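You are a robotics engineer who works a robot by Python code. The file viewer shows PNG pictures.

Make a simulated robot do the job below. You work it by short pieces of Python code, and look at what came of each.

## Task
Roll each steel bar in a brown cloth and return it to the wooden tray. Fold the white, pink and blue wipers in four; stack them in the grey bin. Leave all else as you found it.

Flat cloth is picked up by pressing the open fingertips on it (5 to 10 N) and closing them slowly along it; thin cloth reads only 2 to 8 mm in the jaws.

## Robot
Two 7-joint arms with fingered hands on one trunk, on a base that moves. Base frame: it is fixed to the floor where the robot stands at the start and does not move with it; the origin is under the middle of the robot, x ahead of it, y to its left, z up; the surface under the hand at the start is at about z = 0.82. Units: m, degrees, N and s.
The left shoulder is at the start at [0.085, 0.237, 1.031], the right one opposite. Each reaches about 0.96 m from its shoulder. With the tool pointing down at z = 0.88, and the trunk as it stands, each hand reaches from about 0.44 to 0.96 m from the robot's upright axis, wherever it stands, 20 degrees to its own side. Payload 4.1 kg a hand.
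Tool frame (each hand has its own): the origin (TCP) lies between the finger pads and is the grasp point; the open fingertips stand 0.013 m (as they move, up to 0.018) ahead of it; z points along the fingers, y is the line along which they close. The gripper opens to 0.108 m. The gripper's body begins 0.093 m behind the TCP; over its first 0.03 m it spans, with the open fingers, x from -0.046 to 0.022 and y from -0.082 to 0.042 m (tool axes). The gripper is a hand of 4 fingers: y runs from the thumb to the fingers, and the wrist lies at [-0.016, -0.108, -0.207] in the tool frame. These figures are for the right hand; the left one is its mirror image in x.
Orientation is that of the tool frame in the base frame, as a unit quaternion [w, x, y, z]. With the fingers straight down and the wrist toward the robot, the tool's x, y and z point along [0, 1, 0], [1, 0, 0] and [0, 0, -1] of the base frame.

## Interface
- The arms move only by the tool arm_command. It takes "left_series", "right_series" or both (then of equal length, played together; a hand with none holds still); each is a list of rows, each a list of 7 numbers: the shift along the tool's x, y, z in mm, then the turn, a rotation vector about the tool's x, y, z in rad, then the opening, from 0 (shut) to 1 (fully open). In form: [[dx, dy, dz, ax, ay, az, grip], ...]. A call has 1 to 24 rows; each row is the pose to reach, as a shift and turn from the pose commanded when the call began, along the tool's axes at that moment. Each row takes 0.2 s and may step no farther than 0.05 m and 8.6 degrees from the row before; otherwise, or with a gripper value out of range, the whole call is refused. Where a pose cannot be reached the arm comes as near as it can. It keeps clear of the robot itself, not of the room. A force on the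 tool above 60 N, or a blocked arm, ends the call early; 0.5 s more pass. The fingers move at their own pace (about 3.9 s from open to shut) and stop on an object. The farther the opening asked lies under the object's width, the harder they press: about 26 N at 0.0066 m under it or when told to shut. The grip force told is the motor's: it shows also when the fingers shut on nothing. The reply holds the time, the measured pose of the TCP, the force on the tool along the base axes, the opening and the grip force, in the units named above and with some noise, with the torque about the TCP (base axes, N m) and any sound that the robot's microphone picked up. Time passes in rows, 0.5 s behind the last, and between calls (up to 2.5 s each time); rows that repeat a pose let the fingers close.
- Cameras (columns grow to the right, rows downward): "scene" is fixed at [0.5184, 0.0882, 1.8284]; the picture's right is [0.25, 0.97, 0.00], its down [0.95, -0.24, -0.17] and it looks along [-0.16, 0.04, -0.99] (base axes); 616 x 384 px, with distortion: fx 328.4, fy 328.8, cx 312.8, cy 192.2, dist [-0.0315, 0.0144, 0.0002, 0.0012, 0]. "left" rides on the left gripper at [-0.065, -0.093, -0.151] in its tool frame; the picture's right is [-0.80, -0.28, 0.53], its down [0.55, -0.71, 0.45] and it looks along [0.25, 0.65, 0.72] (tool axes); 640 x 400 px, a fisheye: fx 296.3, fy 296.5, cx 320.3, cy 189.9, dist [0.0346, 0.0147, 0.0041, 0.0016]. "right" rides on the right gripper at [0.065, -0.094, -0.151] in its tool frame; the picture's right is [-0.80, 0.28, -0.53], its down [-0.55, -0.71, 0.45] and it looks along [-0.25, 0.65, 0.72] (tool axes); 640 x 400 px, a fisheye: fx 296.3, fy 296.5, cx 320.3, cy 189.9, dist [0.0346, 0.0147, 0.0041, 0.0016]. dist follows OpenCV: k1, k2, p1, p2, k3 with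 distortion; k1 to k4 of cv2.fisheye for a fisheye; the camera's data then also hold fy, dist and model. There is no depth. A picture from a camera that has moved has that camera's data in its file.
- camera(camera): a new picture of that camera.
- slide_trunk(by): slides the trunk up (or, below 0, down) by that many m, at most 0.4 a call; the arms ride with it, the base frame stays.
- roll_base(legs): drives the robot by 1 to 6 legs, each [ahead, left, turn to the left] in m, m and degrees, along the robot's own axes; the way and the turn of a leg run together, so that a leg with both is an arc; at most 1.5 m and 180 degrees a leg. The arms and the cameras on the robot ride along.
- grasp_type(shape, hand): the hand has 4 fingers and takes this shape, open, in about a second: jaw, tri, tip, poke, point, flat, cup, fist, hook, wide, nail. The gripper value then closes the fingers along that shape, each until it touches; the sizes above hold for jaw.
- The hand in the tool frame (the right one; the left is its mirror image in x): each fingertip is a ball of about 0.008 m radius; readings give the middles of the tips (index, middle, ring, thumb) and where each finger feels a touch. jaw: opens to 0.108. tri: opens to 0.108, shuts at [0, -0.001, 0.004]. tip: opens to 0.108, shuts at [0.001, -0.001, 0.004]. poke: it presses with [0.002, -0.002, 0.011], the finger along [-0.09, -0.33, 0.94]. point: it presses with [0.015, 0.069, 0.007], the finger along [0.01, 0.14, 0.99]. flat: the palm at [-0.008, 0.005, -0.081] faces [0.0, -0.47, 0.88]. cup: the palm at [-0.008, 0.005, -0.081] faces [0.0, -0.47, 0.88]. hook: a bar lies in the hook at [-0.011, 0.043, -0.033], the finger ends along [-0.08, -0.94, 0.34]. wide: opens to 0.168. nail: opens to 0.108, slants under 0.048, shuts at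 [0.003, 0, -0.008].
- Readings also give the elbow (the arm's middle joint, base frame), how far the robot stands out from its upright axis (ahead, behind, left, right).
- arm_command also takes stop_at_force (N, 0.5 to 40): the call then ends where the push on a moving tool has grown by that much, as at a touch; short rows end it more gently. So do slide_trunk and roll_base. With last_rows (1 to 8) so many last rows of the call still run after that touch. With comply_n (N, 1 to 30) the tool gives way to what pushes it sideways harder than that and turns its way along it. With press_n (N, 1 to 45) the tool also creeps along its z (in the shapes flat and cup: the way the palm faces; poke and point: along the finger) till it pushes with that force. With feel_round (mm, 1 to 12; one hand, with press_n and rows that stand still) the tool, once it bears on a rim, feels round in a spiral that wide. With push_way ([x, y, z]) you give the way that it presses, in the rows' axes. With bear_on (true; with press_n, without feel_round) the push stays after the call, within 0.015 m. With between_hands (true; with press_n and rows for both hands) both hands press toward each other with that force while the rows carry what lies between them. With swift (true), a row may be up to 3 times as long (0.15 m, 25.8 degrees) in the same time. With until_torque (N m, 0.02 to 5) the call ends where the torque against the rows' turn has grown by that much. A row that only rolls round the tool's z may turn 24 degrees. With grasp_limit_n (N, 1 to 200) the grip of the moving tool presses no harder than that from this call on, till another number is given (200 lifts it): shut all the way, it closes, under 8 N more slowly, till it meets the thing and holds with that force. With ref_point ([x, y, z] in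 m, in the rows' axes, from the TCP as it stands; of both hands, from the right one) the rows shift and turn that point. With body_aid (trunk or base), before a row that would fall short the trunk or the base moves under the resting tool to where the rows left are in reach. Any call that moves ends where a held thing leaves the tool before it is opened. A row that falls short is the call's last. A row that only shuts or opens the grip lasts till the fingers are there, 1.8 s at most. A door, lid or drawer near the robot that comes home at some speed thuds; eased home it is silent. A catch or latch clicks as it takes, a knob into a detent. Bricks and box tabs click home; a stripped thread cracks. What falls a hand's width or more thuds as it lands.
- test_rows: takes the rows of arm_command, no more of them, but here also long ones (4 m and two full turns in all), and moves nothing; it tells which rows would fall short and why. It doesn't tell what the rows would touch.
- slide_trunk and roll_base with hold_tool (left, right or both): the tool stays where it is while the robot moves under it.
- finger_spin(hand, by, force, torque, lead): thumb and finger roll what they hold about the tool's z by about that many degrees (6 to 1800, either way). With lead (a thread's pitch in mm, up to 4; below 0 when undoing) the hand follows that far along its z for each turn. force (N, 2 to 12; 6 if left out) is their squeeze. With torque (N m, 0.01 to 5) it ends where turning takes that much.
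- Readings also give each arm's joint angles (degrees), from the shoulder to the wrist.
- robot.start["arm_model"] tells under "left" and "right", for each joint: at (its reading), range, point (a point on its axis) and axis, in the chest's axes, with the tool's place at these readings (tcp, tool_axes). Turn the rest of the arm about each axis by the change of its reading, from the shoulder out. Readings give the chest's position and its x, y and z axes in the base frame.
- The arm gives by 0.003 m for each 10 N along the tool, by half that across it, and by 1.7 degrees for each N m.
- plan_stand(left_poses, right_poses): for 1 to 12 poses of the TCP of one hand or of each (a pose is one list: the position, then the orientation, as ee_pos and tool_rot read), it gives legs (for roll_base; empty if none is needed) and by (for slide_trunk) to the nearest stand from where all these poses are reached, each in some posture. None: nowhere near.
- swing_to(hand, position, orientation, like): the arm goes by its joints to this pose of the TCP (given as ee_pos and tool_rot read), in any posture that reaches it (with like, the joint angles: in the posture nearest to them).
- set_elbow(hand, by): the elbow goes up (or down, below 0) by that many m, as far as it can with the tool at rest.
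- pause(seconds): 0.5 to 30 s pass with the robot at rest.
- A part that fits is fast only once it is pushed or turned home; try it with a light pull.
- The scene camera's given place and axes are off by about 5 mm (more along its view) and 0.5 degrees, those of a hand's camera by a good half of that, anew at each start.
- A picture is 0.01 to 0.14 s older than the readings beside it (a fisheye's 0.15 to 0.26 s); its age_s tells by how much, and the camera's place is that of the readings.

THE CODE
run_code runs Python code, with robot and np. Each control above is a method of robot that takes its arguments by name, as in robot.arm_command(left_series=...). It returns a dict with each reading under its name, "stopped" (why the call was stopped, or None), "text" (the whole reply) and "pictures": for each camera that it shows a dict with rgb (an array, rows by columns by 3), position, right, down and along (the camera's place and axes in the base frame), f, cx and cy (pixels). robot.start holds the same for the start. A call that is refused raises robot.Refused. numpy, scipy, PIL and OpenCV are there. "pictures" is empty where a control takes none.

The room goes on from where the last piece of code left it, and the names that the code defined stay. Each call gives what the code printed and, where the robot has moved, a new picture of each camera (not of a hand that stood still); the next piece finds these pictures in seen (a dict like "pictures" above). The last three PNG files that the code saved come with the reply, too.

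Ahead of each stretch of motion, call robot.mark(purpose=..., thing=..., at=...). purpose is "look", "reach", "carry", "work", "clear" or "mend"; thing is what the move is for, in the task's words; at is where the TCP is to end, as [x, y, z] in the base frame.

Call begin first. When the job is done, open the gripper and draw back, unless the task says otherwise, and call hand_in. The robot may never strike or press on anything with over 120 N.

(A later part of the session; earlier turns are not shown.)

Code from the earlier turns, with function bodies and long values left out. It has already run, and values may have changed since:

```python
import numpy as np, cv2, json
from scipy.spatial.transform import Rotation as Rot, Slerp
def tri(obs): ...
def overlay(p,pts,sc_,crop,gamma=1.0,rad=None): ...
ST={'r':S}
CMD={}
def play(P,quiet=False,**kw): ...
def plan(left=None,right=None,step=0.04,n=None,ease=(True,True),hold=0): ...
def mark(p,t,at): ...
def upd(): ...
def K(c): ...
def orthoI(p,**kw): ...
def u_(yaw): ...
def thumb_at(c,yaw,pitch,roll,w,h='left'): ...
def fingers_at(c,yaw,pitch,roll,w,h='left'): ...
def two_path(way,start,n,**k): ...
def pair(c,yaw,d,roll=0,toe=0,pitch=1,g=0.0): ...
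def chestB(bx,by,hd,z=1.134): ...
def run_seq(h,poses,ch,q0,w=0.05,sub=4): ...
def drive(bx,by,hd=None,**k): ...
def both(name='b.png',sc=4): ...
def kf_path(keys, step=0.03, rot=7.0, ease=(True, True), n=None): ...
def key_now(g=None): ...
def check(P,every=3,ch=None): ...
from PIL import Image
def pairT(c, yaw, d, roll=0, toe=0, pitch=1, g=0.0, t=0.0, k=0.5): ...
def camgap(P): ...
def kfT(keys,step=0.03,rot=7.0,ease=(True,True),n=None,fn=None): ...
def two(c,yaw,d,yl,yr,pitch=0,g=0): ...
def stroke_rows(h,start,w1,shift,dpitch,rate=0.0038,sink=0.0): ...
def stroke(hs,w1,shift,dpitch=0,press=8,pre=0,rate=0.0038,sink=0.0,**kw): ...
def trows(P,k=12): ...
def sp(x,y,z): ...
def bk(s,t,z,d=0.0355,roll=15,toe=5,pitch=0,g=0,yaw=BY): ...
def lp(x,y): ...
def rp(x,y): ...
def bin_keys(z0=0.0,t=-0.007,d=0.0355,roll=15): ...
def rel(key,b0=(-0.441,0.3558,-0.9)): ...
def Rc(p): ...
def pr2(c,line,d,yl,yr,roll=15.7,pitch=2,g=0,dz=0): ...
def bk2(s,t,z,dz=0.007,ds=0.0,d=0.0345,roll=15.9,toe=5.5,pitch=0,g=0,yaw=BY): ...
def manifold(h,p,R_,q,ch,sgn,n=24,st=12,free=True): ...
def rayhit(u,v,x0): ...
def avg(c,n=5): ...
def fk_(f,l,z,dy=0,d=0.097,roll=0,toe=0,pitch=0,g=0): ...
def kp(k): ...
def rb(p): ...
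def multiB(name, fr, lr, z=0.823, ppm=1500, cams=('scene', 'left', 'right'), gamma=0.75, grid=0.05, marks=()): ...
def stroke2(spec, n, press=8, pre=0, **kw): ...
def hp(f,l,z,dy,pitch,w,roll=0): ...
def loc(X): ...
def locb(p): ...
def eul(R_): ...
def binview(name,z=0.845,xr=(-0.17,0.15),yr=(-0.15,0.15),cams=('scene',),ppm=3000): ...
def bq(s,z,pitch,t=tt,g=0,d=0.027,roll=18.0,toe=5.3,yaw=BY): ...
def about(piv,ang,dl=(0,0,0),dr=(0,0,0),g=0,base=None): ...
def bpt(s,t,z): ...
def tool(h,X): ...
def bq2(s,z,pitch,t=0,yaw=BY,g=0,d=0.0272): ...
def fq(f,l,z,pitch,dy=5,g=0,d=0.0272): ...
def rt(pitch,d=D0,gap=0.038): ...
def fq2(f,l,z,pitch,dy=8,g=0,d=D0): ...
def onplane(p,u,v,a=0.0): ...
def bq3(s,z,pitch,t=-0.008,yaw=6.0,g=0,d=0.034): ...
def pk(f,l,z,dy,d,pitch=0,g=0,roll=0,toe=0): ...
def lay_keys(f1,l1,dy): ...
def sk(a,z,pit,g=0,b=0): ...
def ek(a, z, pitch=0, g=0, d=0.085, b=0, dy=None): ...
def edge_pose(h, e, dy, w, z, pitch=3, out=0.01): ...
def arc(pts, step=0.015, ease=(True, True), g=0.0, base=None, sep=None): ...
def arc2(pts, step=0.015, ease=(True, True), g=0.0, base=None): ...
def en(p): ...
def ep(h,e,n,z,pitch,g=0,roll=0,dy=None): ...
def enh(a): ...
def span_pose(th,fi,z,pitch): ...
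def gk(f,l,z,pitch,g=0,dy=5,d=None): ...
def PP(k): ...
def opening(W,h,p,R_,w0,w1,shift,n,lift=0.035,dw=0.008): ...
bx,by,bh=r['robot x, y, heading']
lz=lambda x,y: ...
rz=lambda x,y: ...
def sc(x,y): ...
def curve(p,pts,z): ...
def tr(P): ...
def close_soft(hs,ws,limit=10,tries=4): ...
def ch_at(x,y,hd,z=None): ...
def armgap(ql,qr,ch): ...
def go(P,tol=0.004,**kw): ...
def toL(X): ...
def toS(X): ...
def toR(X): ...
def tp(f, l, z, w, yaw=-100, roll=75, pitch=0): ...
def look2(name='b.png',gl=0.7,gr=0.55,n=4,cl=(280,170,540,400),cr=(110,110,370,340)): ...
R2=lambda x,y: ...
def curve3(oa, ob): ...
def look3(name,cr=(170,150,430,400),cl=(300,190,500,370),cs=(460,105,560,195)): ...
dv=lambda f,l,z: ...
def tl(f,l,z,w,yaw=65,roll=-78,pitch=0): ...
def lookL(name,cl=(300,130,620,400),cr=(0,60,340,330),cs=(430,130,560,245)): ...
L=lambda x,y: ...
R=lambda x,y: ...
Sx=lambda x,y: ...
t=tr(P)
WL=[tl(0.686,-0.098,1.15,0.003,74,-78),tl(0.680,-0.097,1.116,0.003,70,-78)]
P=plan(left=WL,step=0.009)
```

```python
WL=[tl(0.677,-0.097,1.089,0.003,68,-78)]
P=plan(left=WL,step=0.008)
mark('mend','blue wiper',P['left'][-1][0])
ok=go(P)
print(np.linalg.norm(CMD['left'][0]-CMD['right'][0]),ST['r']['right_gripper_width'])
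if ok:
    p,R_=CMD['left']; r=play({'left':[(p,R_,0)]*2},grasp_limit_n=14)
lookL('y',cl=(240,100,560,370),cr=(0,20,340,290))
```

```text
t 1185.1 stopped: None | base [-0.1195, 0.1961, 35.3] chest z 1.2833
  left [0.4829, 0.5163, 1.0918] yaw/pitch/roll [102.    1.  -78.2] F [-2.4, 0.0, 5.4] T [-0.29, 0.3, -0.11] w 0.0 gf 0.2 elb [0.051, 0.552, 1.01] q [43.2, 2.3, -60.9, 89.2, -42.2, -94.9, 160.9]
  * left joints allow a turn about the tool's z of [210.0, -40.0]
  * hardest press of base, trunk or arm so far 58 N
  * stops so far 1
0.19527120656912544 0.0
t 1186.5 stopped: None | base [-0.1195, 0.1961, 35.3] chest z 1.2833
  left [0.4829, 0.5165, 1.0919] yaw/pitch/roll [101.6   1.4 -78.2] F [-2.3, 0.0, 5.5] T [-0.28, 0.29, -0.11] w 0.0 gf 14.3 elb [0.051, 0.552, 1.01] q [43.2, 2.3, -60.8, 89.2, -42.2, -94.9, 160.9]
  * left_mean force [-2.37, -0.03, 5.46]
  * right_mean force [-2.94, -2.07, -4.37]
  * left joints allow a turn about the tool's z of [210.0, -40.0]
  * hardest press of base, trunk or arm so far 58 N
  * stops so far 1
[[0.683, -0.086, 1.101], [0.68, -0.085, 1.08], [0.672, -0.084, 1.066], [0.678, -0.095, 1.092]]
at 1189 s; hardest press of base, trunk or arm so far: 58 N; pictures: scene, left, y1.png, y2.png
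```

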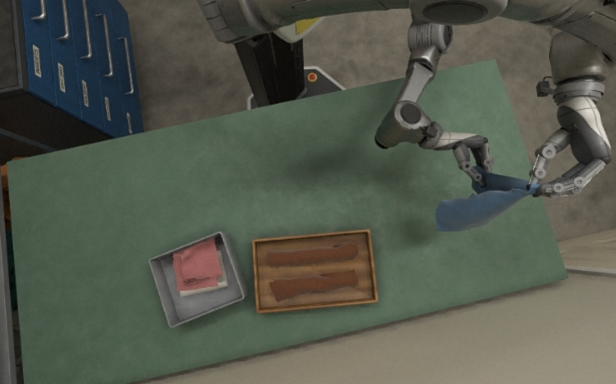

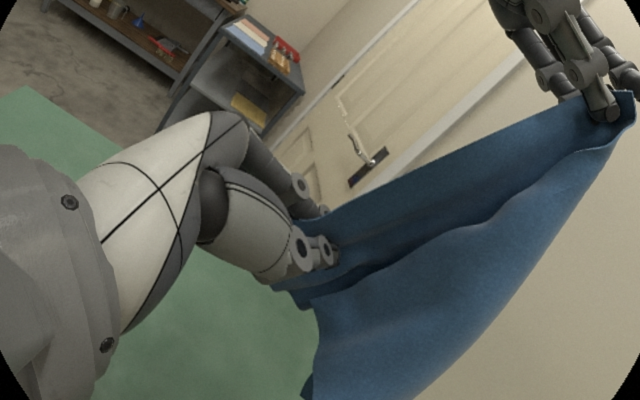

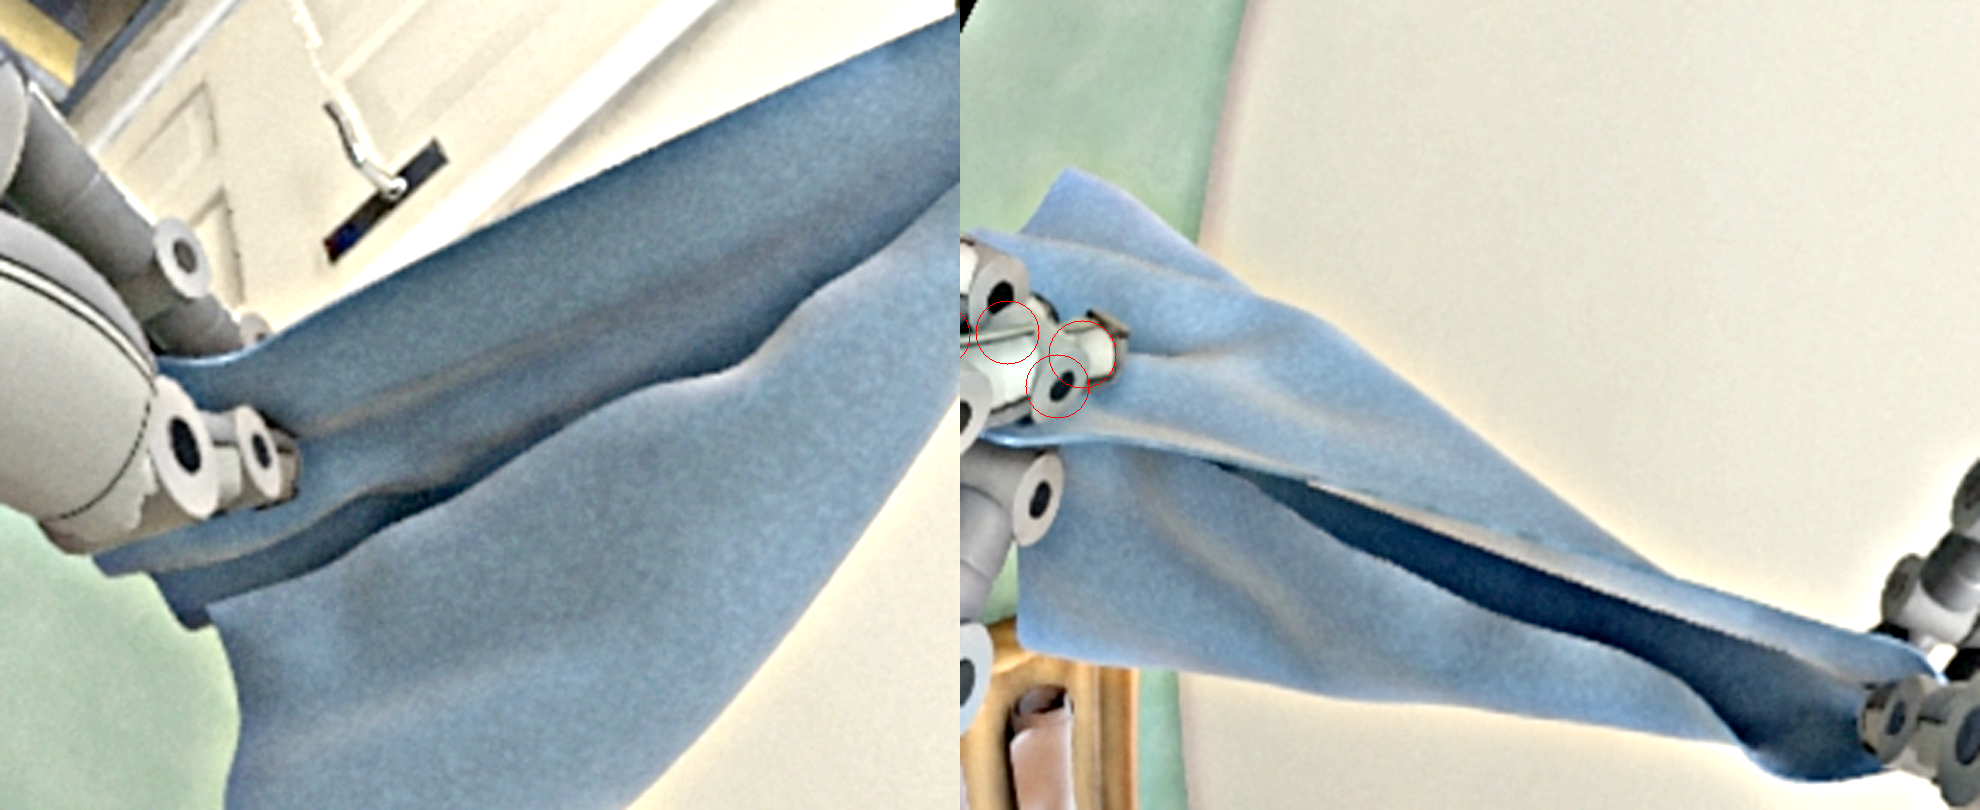

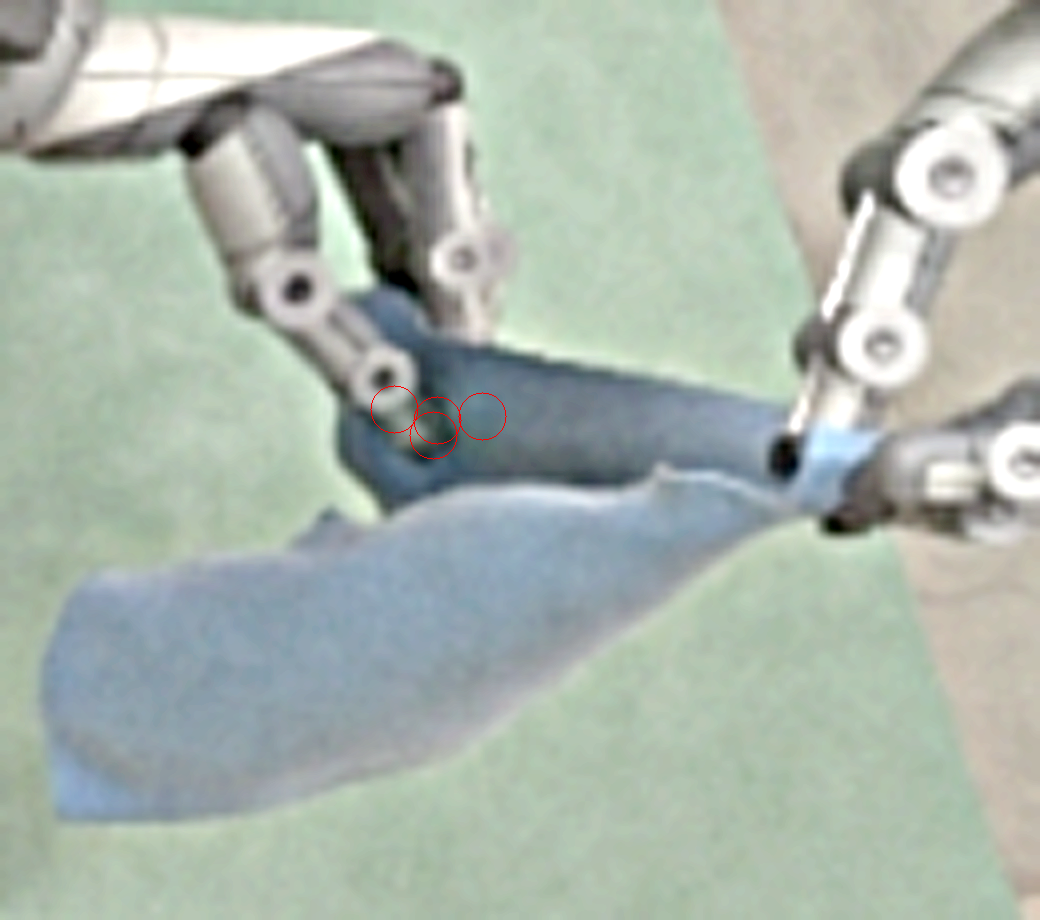

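```python
print(rb(CMD['left'][0]),eul(CMD['left'][1])-[bh,0,0],rb(CMD['right'][0]),eul(CMD['right'][1])-[bh,0,0])
def tilt(c,psi,al,d,yl,rl,yr,rr,pl_=3,pr_=3):
    v=np.array([-np.sin(np.radians(psi))*np.cos(np.radians(al)),np.cos(np.radians(psi))*np.cos(np.radians(al)),-np.sin(np.radians(al))])*d
    a=np.array(c)+v; b=np.array(c)-v
    return hp(*a,yl,pl_,0,rl),hp(*b,yr,pr_,0,rr)
Ks=[tilt((0.69,-0.10,1.19),18,66,0.092,55,-68,-14,-55,1,14),tilt((0.69,-0.08,1.205),12,44,0.091,38,-48,-4,-32,2,9),tilt((0.685,-0.06,1.225),10,21,0.091,22,-26,4,-11,3,5),tilt((0.68,-0.04,1.24),10,0,0.092,10,-6,10,6)]
P=plan(left=[k[0] for k in Ks],right=[k[1] for k in Ks],step=0.03)
print(len(P['left']),camgap(P),np.round([np.linalg.norm(a[0]-b[0]) for a,b in zip(P['left'],P['right'])],3)); check(P); t=tr(P); print(t[:300])
```

```text
[ 0.678 -0.087  1.091] [ 68.  -0. -78.] [ 0.7  -0.13  1.28] [-22.  18. -72.]
20 0.047640854988292666 [0.194 0.19  0.187 0.184 0.182 0.181 0.181 0.182 0.182 0.182 0.182 0.182
 0.182 0.183 0.184 0.184 0.184 0.184 0.184 0.184]
left err 0.0000 margin [(21, 1), (26, 5), (17, 5), (8, 5), (2, 5), (1, 5), (5, 5)] clear 0.099 [  78.   39.  -49.  113.   52. -107.   88.]
right err 0.0000 margin [(20, 5), (26, 5), (32, 5), (38, 5), (44, 6), (40, 6), (37, 6)] clear 0.199 [ 105.   62.  -88.   88.  -90.   55. -135.]
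every row is in reach
left fingertips at the last pose, as now bent (base frame): [[0.401, 0.616, 1.238], [0.388, 0.628, 1.235], [0.374, 0.64, 1.238], [0.388, 0.614, 1.237]]
right fingertips at the last pose, as now bent (base frame): [[0.521, 0.501, 1.238], [0.534, 0.487, 1.238], [0.543, 0.471, 1.2
at 1192 s; hardest press of base, trunk or arm so far: 58 N; pictures: scene
```

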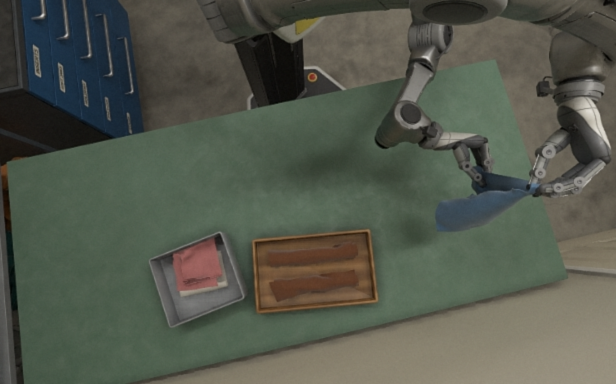

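```python
Ks=[tilt((0.69,-0.10,1.18),18,66,0.092,55,-68,-14,-55,1,14),tilt((0.69,-0.08,1.175),12,44,0.091,38,-48,-4,-32,2,9),tilt((0.685,-0.06,1.17),10,21,0.091,22,-26,4,-11,3,5),tilt((0.68,-0.04,1.165),10,0,0.092,10,-6,10,6)]
P=plan(left=[k[0] for k in Ks],right=[k[1] for k in Ks],step=0.03)
print(len(P['left']),camgap(P)); check(P); t=tr(P); print(t[:100])
if t.startswith('every'):
    mark('mend','blue wiper',(Ks[-1][0][0]+Ks[-1][1][0])/2)
    ok=go(P)
    both('b.png')
```

```text
20 0.05150543329436395
left err 0.0000 margin [(21, 1), (26, 1), (21, 5), (13, 5), (7, 5), (4, 5), (6, 5)] clear 0.096 [  67.   34.  -48.  115.   39. -108.   84.]
right err 0.0000 margin [(20, 2), (26, 5), (32, 2), (38, 2), (44, 2), (40, 7), (37, 7)] clear 0.201 [ 101.   60.  -92.   92.  -97.   49. -128.]
every row is in reach
left fingertips at the last pose, as now bent (base frame): [[0.401, 0.616, 1.
t 1201.5 stopped: None | base [-0.1195, 0.1961, 35.3] chest z 1.2824
  left [0.3927, 0.6207, 1.1658] yaw/pitch/roll [45.1  3.3 -5.8] F [-1.0, 2.3, 0.7] T [-0.4, -0.32, -0.27] w 0.0 gf 13.7 elb [0.033, 0.752, 1.225] q [70.2, 36.9, -52.3, 115.7, 42.6, -104.5, 88.1]
  right [0.5238, 0.4901, 1.1657] yaw/pitch/roll [45.7  3.   5.9] F [-0.7, 1.0, -0.5] T [-0.06, -0.04, 0.04] w 0.0 gf 13.7 elb [0.433, 0.064, 1.477] q [111.4, 59.4, -108.8, 92.0, -89.9, 39.1, -127.8]
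  * left joints allow a turn about the tool's z of [240.0, -90.0]
  * right joints allow a turn about the tool's z of [170.0, -20.0]
  * hardest press of base, trunk or arm so far 58 N
  * stops so far 1
at 1204 s; hardest press of base, trunk or arm so far: 58 N; pictures: scene, right, left, b.png
```

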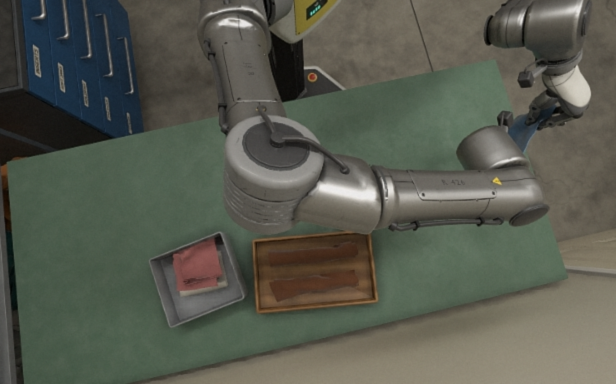

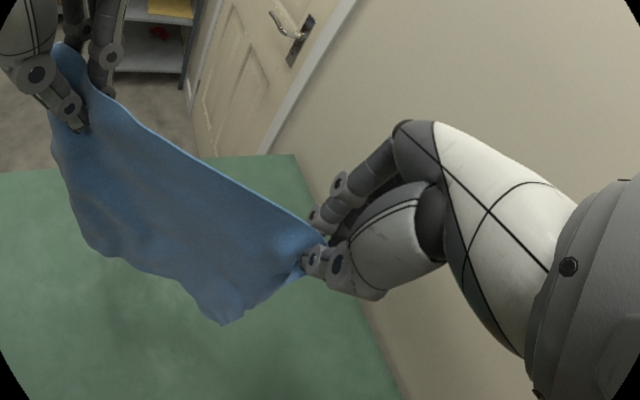

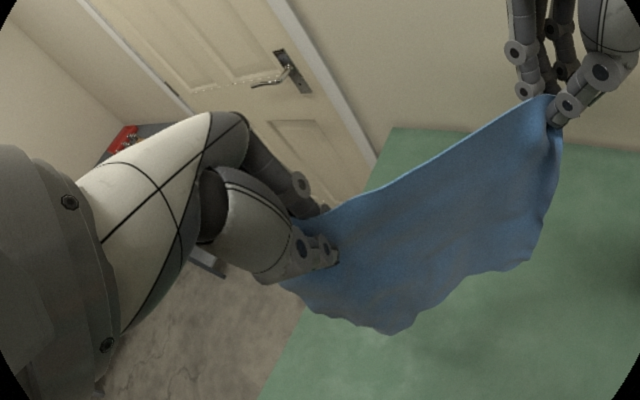

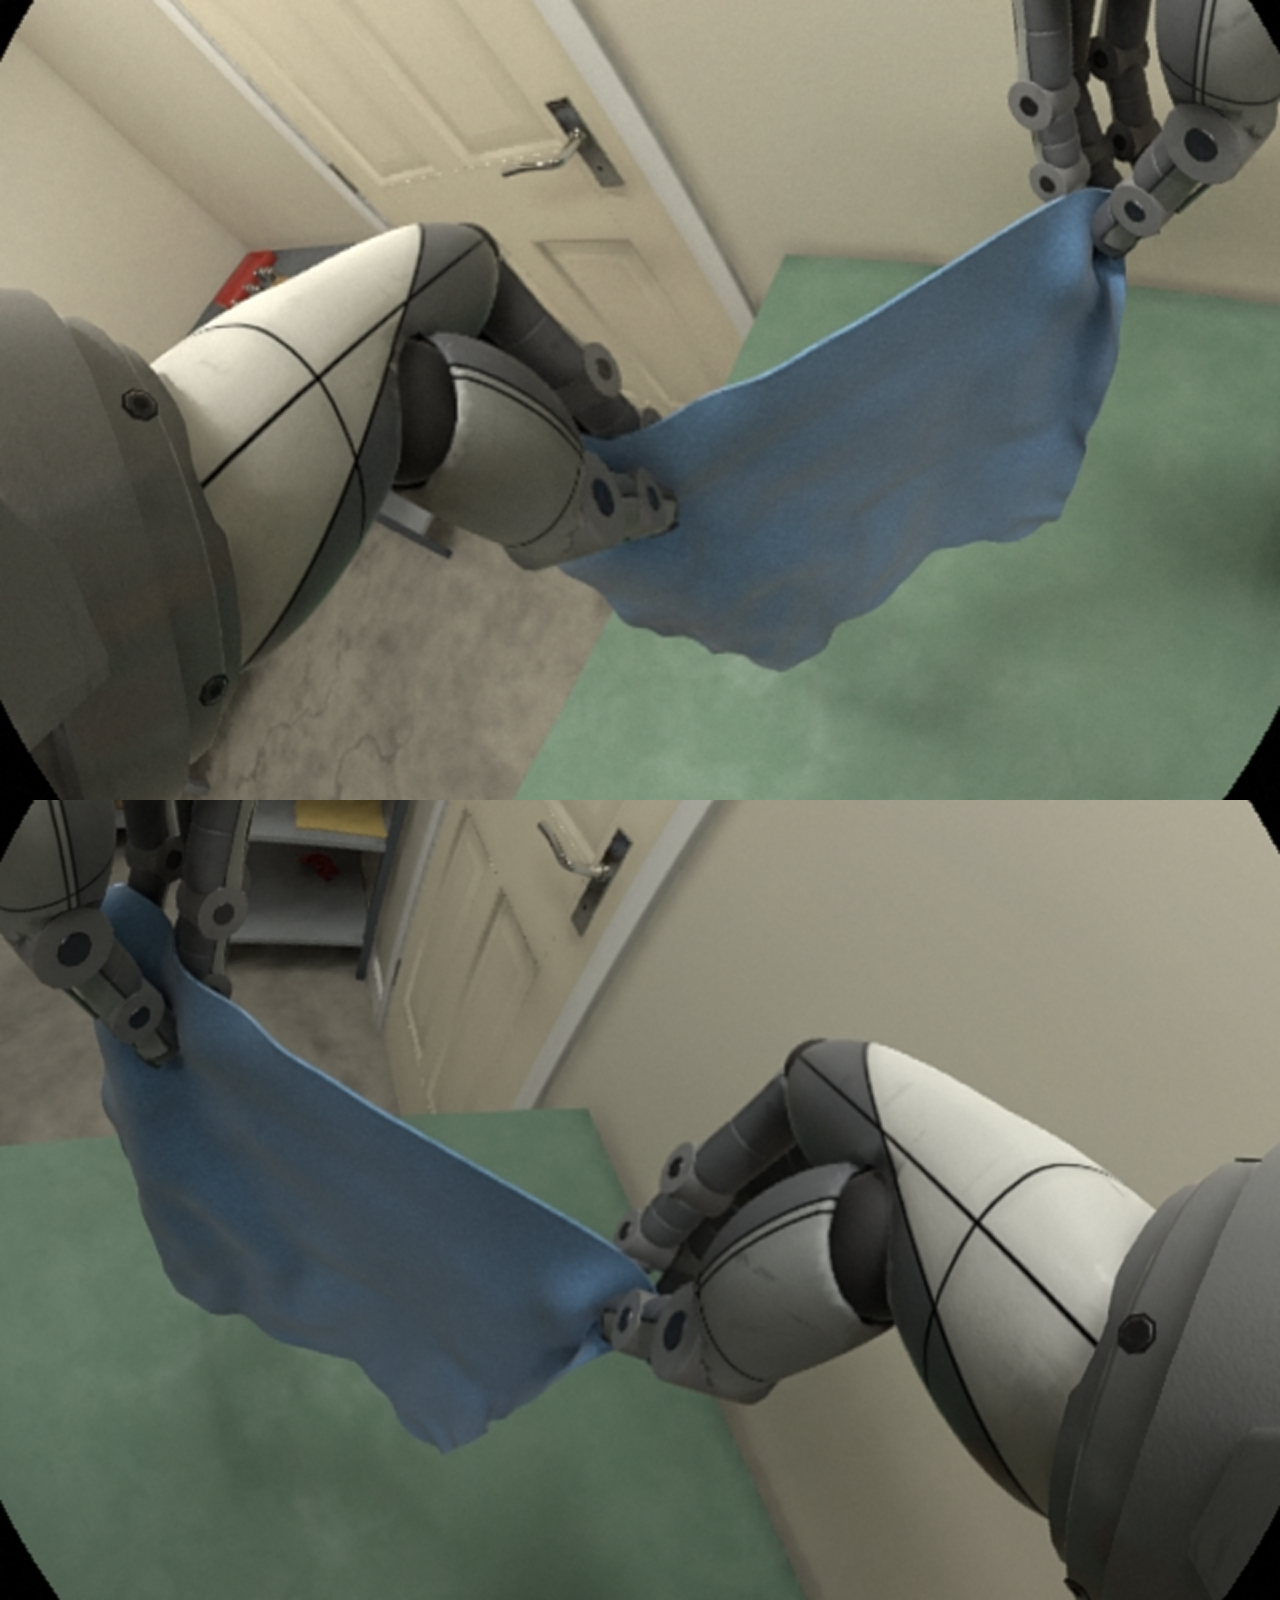

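```python
pl,pr,ps=K('left'),K('right'),K('scene')
Image.fromarray(enh(overlay(pl,[],6,(270,200,580,350),0.7))).save('zc.png')
Image.fromarray(enh(overlay(pr,[],6,(30,170,340,340),0.7))).save('zd.png')
for n,a,b in [('D',(390,334),(90,246)),('C',(530,259),(222,325)),('notch',(468,275),(178,280)),('n2',(417,316),(118,256))]:
    X,e=tri([(pl,*a),(pr,*b)]); print(n,rb(X),e)
print([rb(K(c)['position']) for c in ('left','right')],rb(CMD['left'][0]),rb(CMD['right'][0]))
```

```text
D [0.644 0.073 0.927] [0.0004, 0.0004]
C [ 0.671 -0.122  0.951] [0.0014, 0.0014]
notch [ 0.687 -0.045  0.936] [0.0011, 0.0011]
n2 [0.657 0.032 0.938] [0.0016, 0.0016]
[array([ 0.567, -0.018,  1.318]), array([ 0.587, -0.098,  1.319])] [0.664 0.051 1.165] [ 0.696 -0.131  1.165]
at 1204 s; hardest press of base, trunk or arm so far: 58 N; pictures: zc.png, zd.png
```

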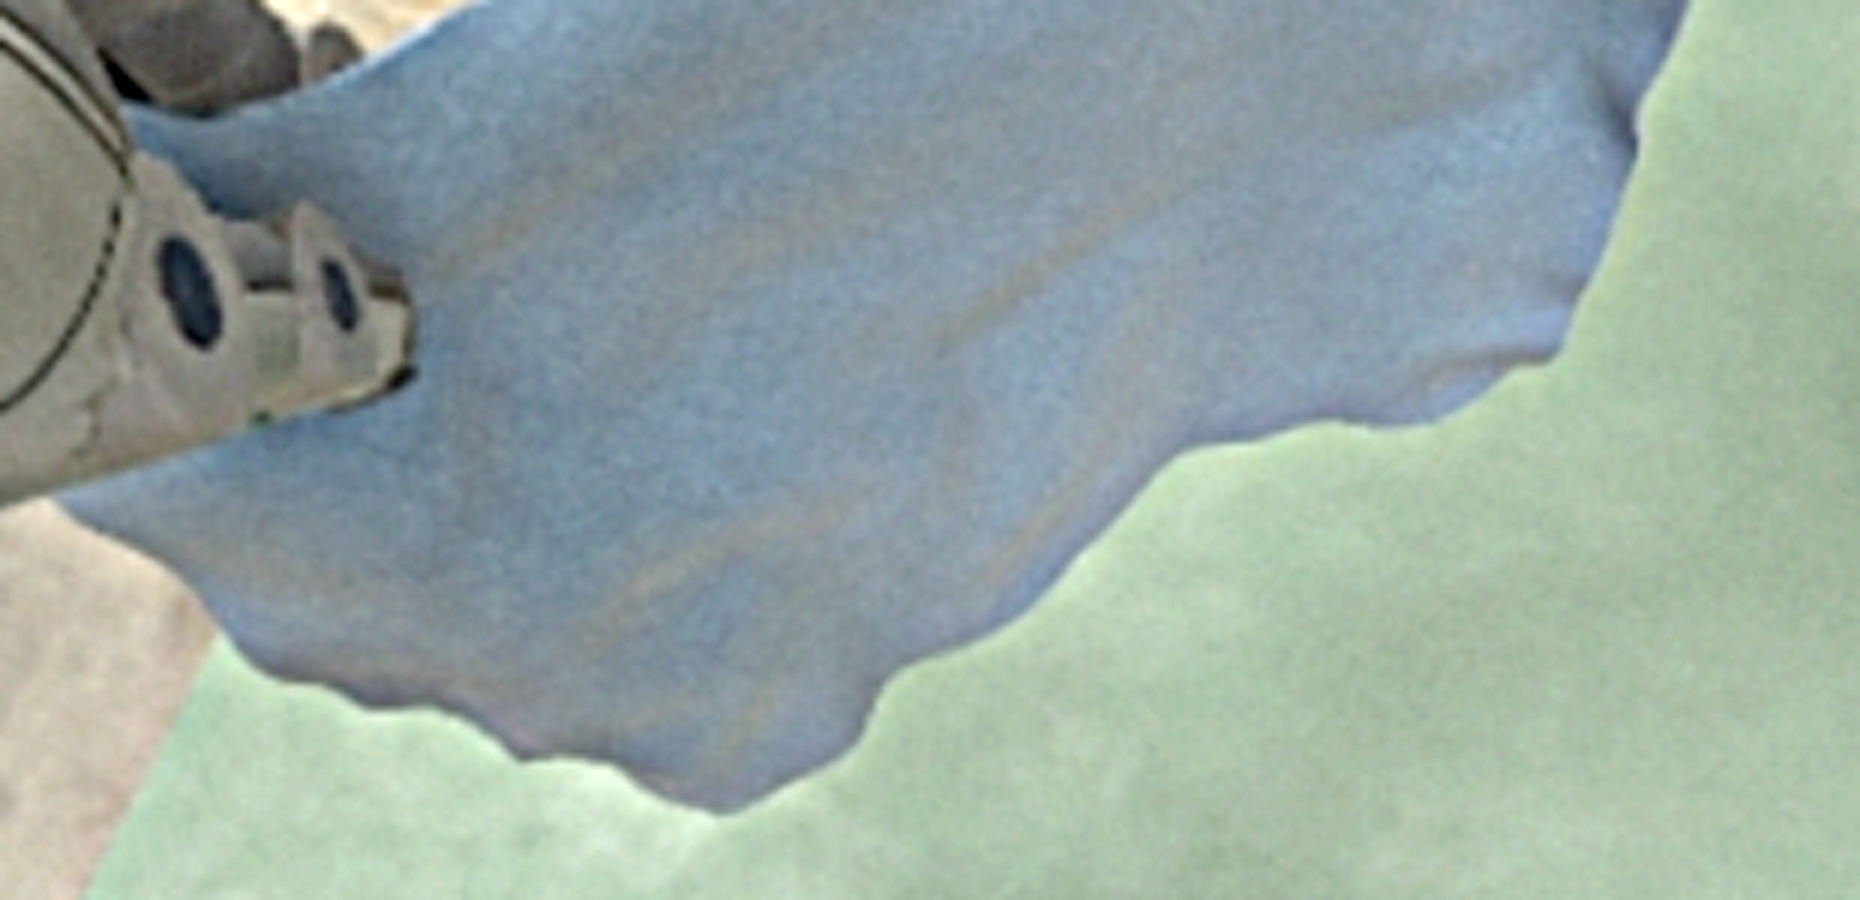

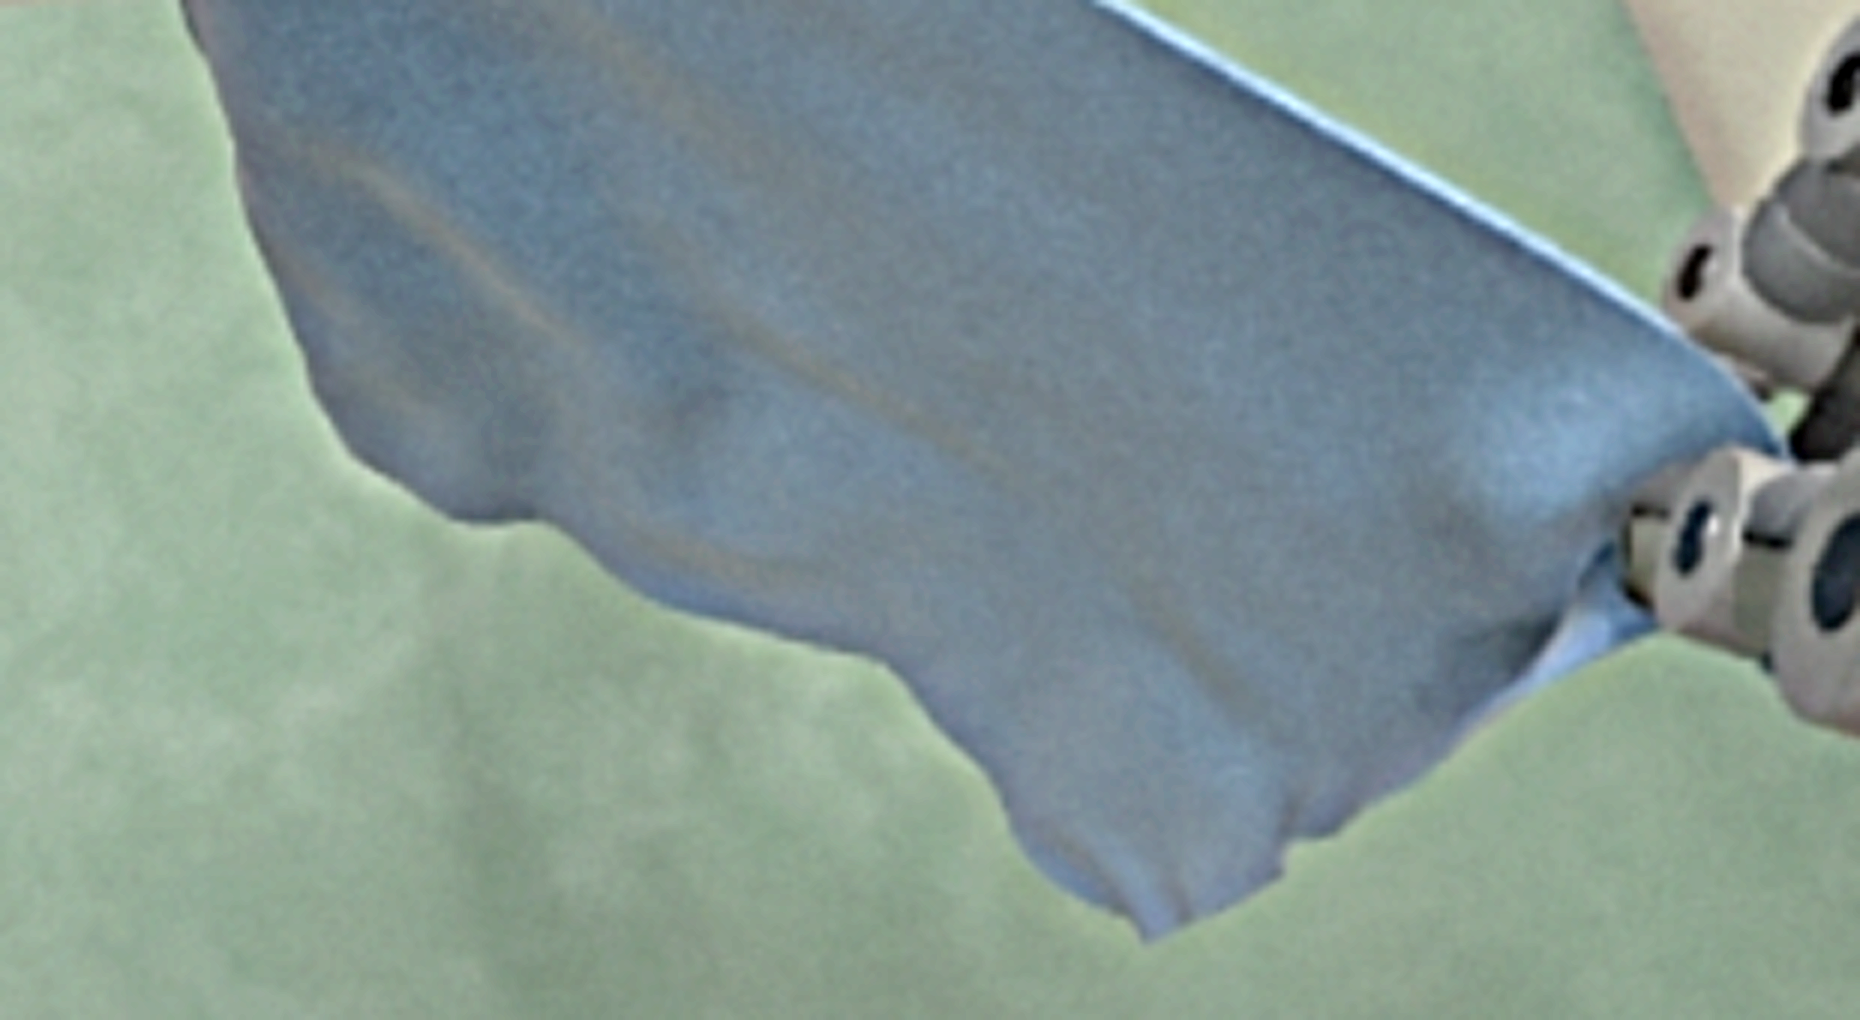

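```python
PSI=10; C0=np.array([0.66,-0.07])
def hk(a,z,pitch,b=0,d=0.092,g=0,roll=6,psi=None):
    psi=PSI if psi is None else psi
    c=C0+a*np.array([np.cos(np.radians(PSI)),np.sin(np.radians(PSI))])+b*np.array([-np.sin(np.radians(PSI)),np.cos(np.radians(PSI))])
    return fk_(c[0],c[1],z,psi,d,roll,0,pitch,g)
def ab(p):
    v=rb(p)[:2]-C0; return np.round([v@[np.cos(np.radians(PSI)),np.sin(np.radians(PSI))],v@[-np.sin(np.radians(PSI)),np.cos(np.radians(PSI))],p[2]],3)
k0=key_now(); print(np.round(k0,3),ab(np.array(k0[:3])))
keys=[k0,hk(-0.05,1.125,3),hk(-0.10,1.085,3),hk(-0.085,1.062,0),hk(-0.045,1.05,-4),hk(0.0,1.025,-8),hk(0.04,0.995,-10),hk(0.075,0.96,-10)]
P=kf_path(keys,step=0.02); print(len(P['left']),camgap(P)); check(P,every=4); print(tr(P)[:400])
```

```text
[ 0.459  0.556  1.165 45.3    0.092  6.    -0.     3.     0.   ] [0.025 0.026 1.165]
21 0.08521935280025157
left err 0.0000 margin [(11, 5), (10, 5), (16, 3), (28, 5), (39, 5), (44, 5)] clear 0.286 [ 73.  35. -80.  92.  52. -71.  91.]
right err 0.0000 margin [(28, 7), (27, 3), (30, 7), (30, 7), (22, 6), (21, 6)] clear 0.108 [  81.   45.  -91.   64.  -88.   45. -151.]
every row is in reach
left fingertips at the last pose, as now bent (base frame): [[0.455, 0.633, 0.958], [0.442, 0.647, 0.955], [0.428, 0.659, 0.958], [0.442, 0.633, 0.96]]
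right fingertips at the last pose, as now bent (base frame): [[0.575, 0.518, 0.957], [0.588, 0.504, 0.957], [0.598, 0.488, 0.959], [0.572, 0.505, 0.961]]
at 1207 s; hardest press of base, trunk or arm so far: 58 N; pictures: scene
```

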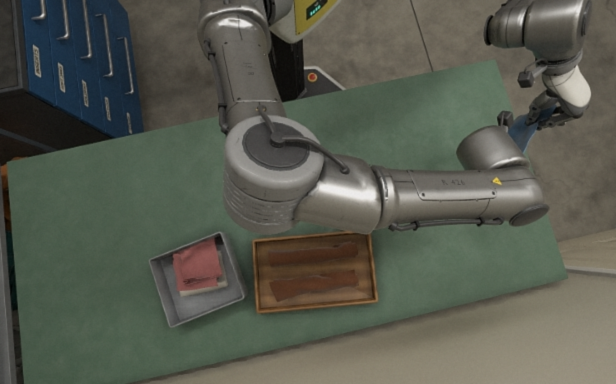

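```python
mark('work','blue wiper',keys[-1][:3])
ok=go(P)
both('b.png')
def multiA(name,ar,br,z=0.823,ppm=2400,cams=('scene','left','right'),gamma=0.7):
    ims=[]; O=np.array([bx,by,0])+u_(bh)*C0[0]+u_(bh+90)*C0[1]
    for c in cams:
        p=dict(K(c)); Rz=Rot.from_euler('z',-(bh+PSI),degrees=True)
        p['position']=Rz.apply(np.array(p['position'])-O)
        for k in ('right','down','along'): p[k]=Rz.apply(np.array(p[k]))
        ims.append(orthoI(p,xr=ar,yr=br,z=z,ppm=ppm,gamma=gamma,marks=[],grid=0.05))
    Image.fromarray(np.hstack(ims)).save(name)
multiA('o.png',(-0.15,0.15),(-0.16,0.16),ppm=2000)
```

```text
t 1212.8 stopped: None | base [-0.1195, 0.1961, 35.3] chest z 1.2816
  left [0.4464, 0.6388, 0.9612] yaw/pitch/roll [45.2 -9.7 -5.6] F [-0.4, 3.0, -0.3] T [-0.51, -0.27, -0.13] w 0.0 gf 14.3 elb [0.045, 0.737, 1.203] q [69.9, 33.9, -75.1, 92.2, 48.8, -74.7, 88.6]
  right [0.5777, 0.5073, 0.961] yaw/pitch/roll [ 45.4 -10.2   5.9] F [-0.4, -0.9, -2.2] T [0.3, -0.21, 0.13] w 0.0 gf 14.0 elb [0.463, 0.142, 1.33] q [88.8, 44.3, -107.8, 64.8, -75.1, 36.3, -153.0]
  * left joints allow a turn about the tool's z of [120.0, -70.0]
  * right joints allow a turn about the tool's z of [100.0, -10.0]
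  * hardest press of base, trunk or arm so far 58 N
  * stops so far 1
at 1213 s; hardest press of base, trunk or arm so far: 58 N; pictures: scene, right, left, b.png, o.png
```

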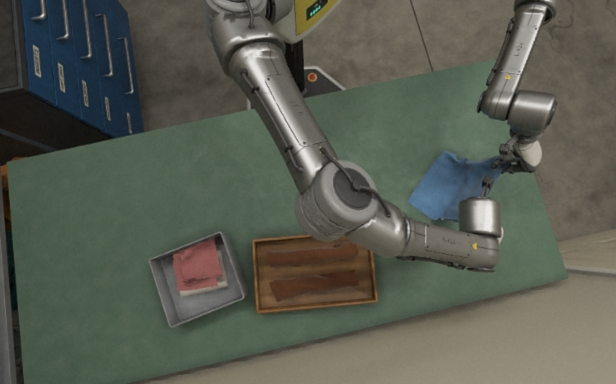

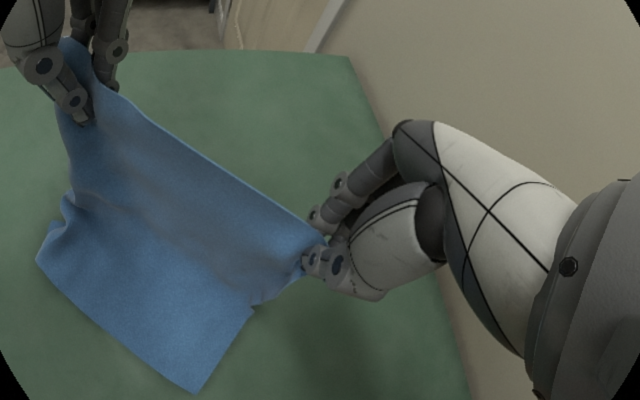

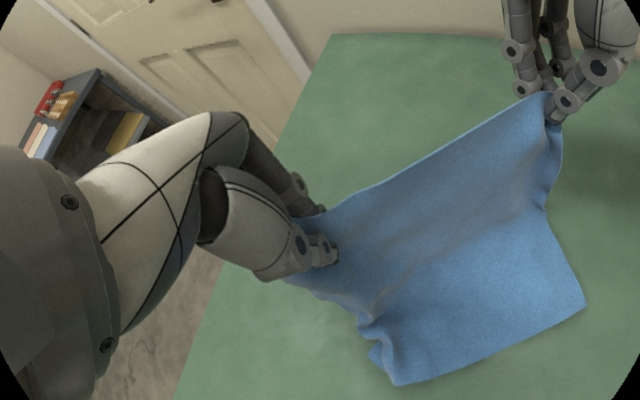

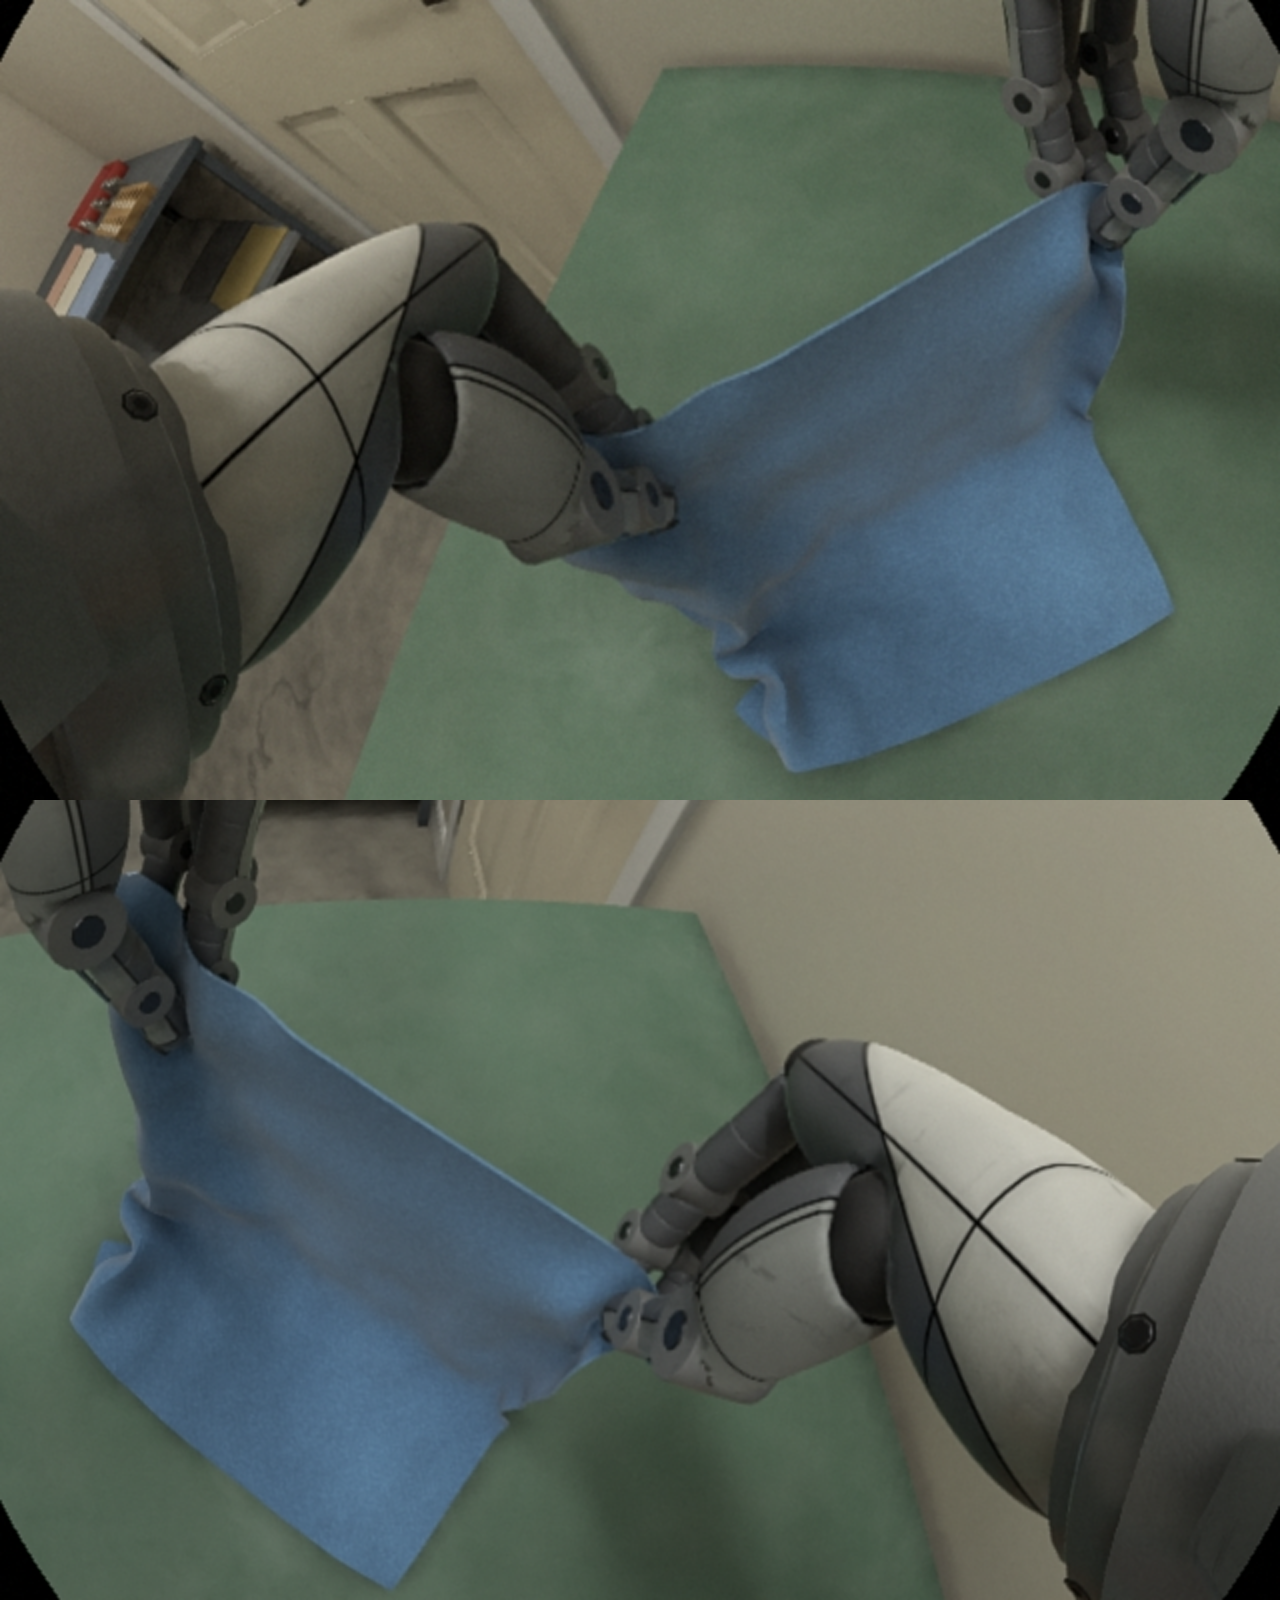

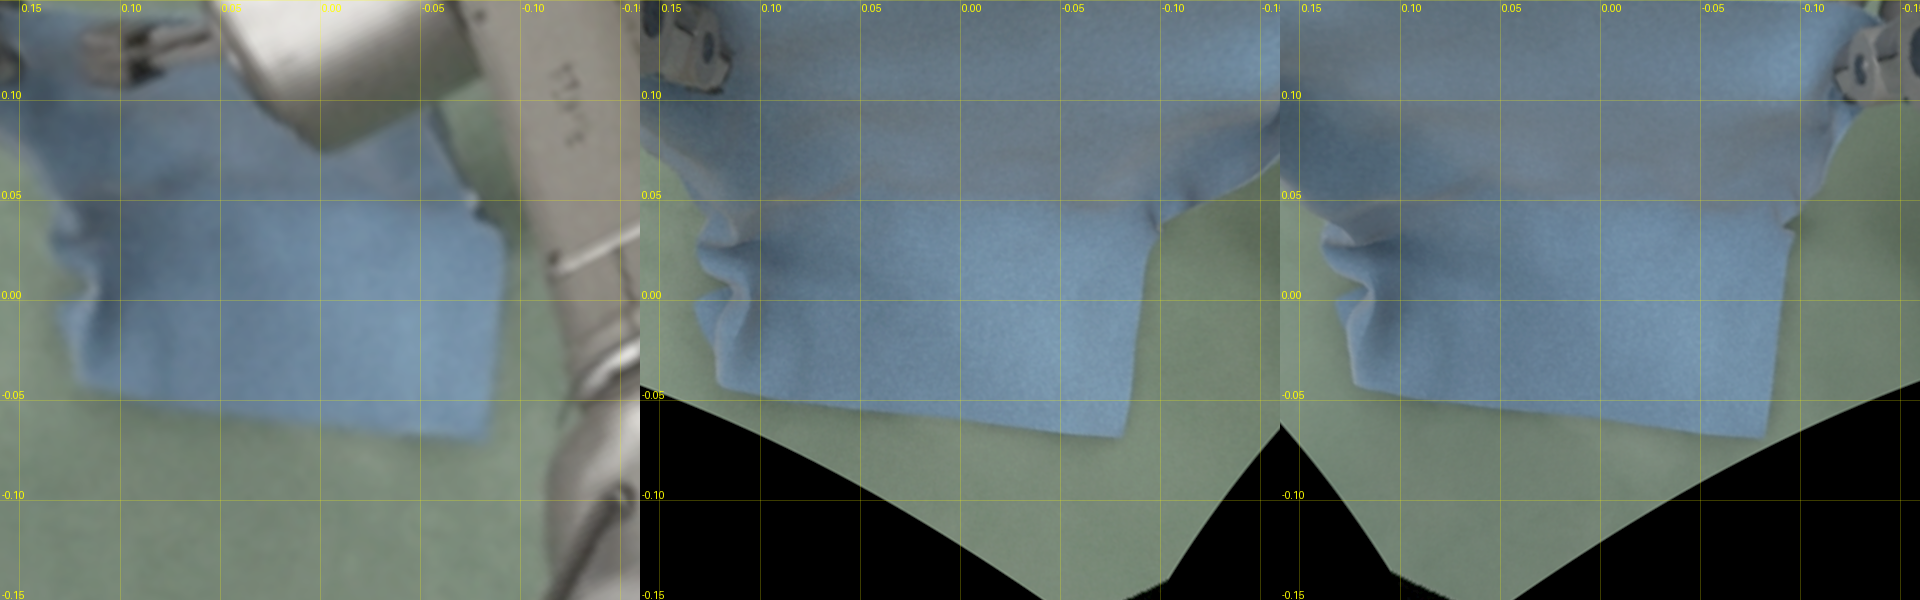

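```python
keys=[key_now(),hk(0.045,1.0,-8,b=0.005),hk(0.015,1.04,-6,b=0.005),hk(0.015,1.046,-6,b=-0.02),hk(0.03,1.04,-6,b=-0.06)]
P=kf_path(keys,step=0.016); print(len(P['left']),tr(P)[:60])
mark('mend','blue wiper',keys[-1][:3])
ok=go(P)
both('b.png')
multiA('o.png',(-0.15,0.15),(-0.18,0.14),ppm=2000)
```

```text
13 every row is in reach
left fingertips at the last pose, as n
t 1216.9 stopped: None | base [-0.1195, 0.1961, 35.3] chest z 1.282
  left [0.4574, 0.564, 1.0403] yaw/pitch/roll [45.3 -5.6 -5.7] F [-0.5, 3.6, -0.1] T [-0.71, -0.31, -0.14] w 0.0 gf 13.8 elb [0.08, 0.716, 1.236] q [76.1, 30.0, -72.9, 99.8, 48.5, -85.9, 97.0]
  right [0.5894, 0.4342, 1.0419] yaw/pitch/roll [45.7 -6.   5.7] F [-0.8, -0.9, -1.7] T [0.39, -0.11, 0.2] w 0.0 gf 13.9 elb [0.461, 0.055, 1.399] q [96.8, 59.2, -111.1, 80.4, -77.2, 34.3, -151.1]
  * left joints allow a turn about the tool's z of [150.0, -100.0]
  * right joints allow a turn about the tool's z of [140.0, -10.0]
  * hardest press of base, trunk or arm so far 58 N
  * stops so far 1
at 1218 s; hardest press of base, trunk or arm so far: 58 N; pictures: scene, right, left, b.png, o.png
```

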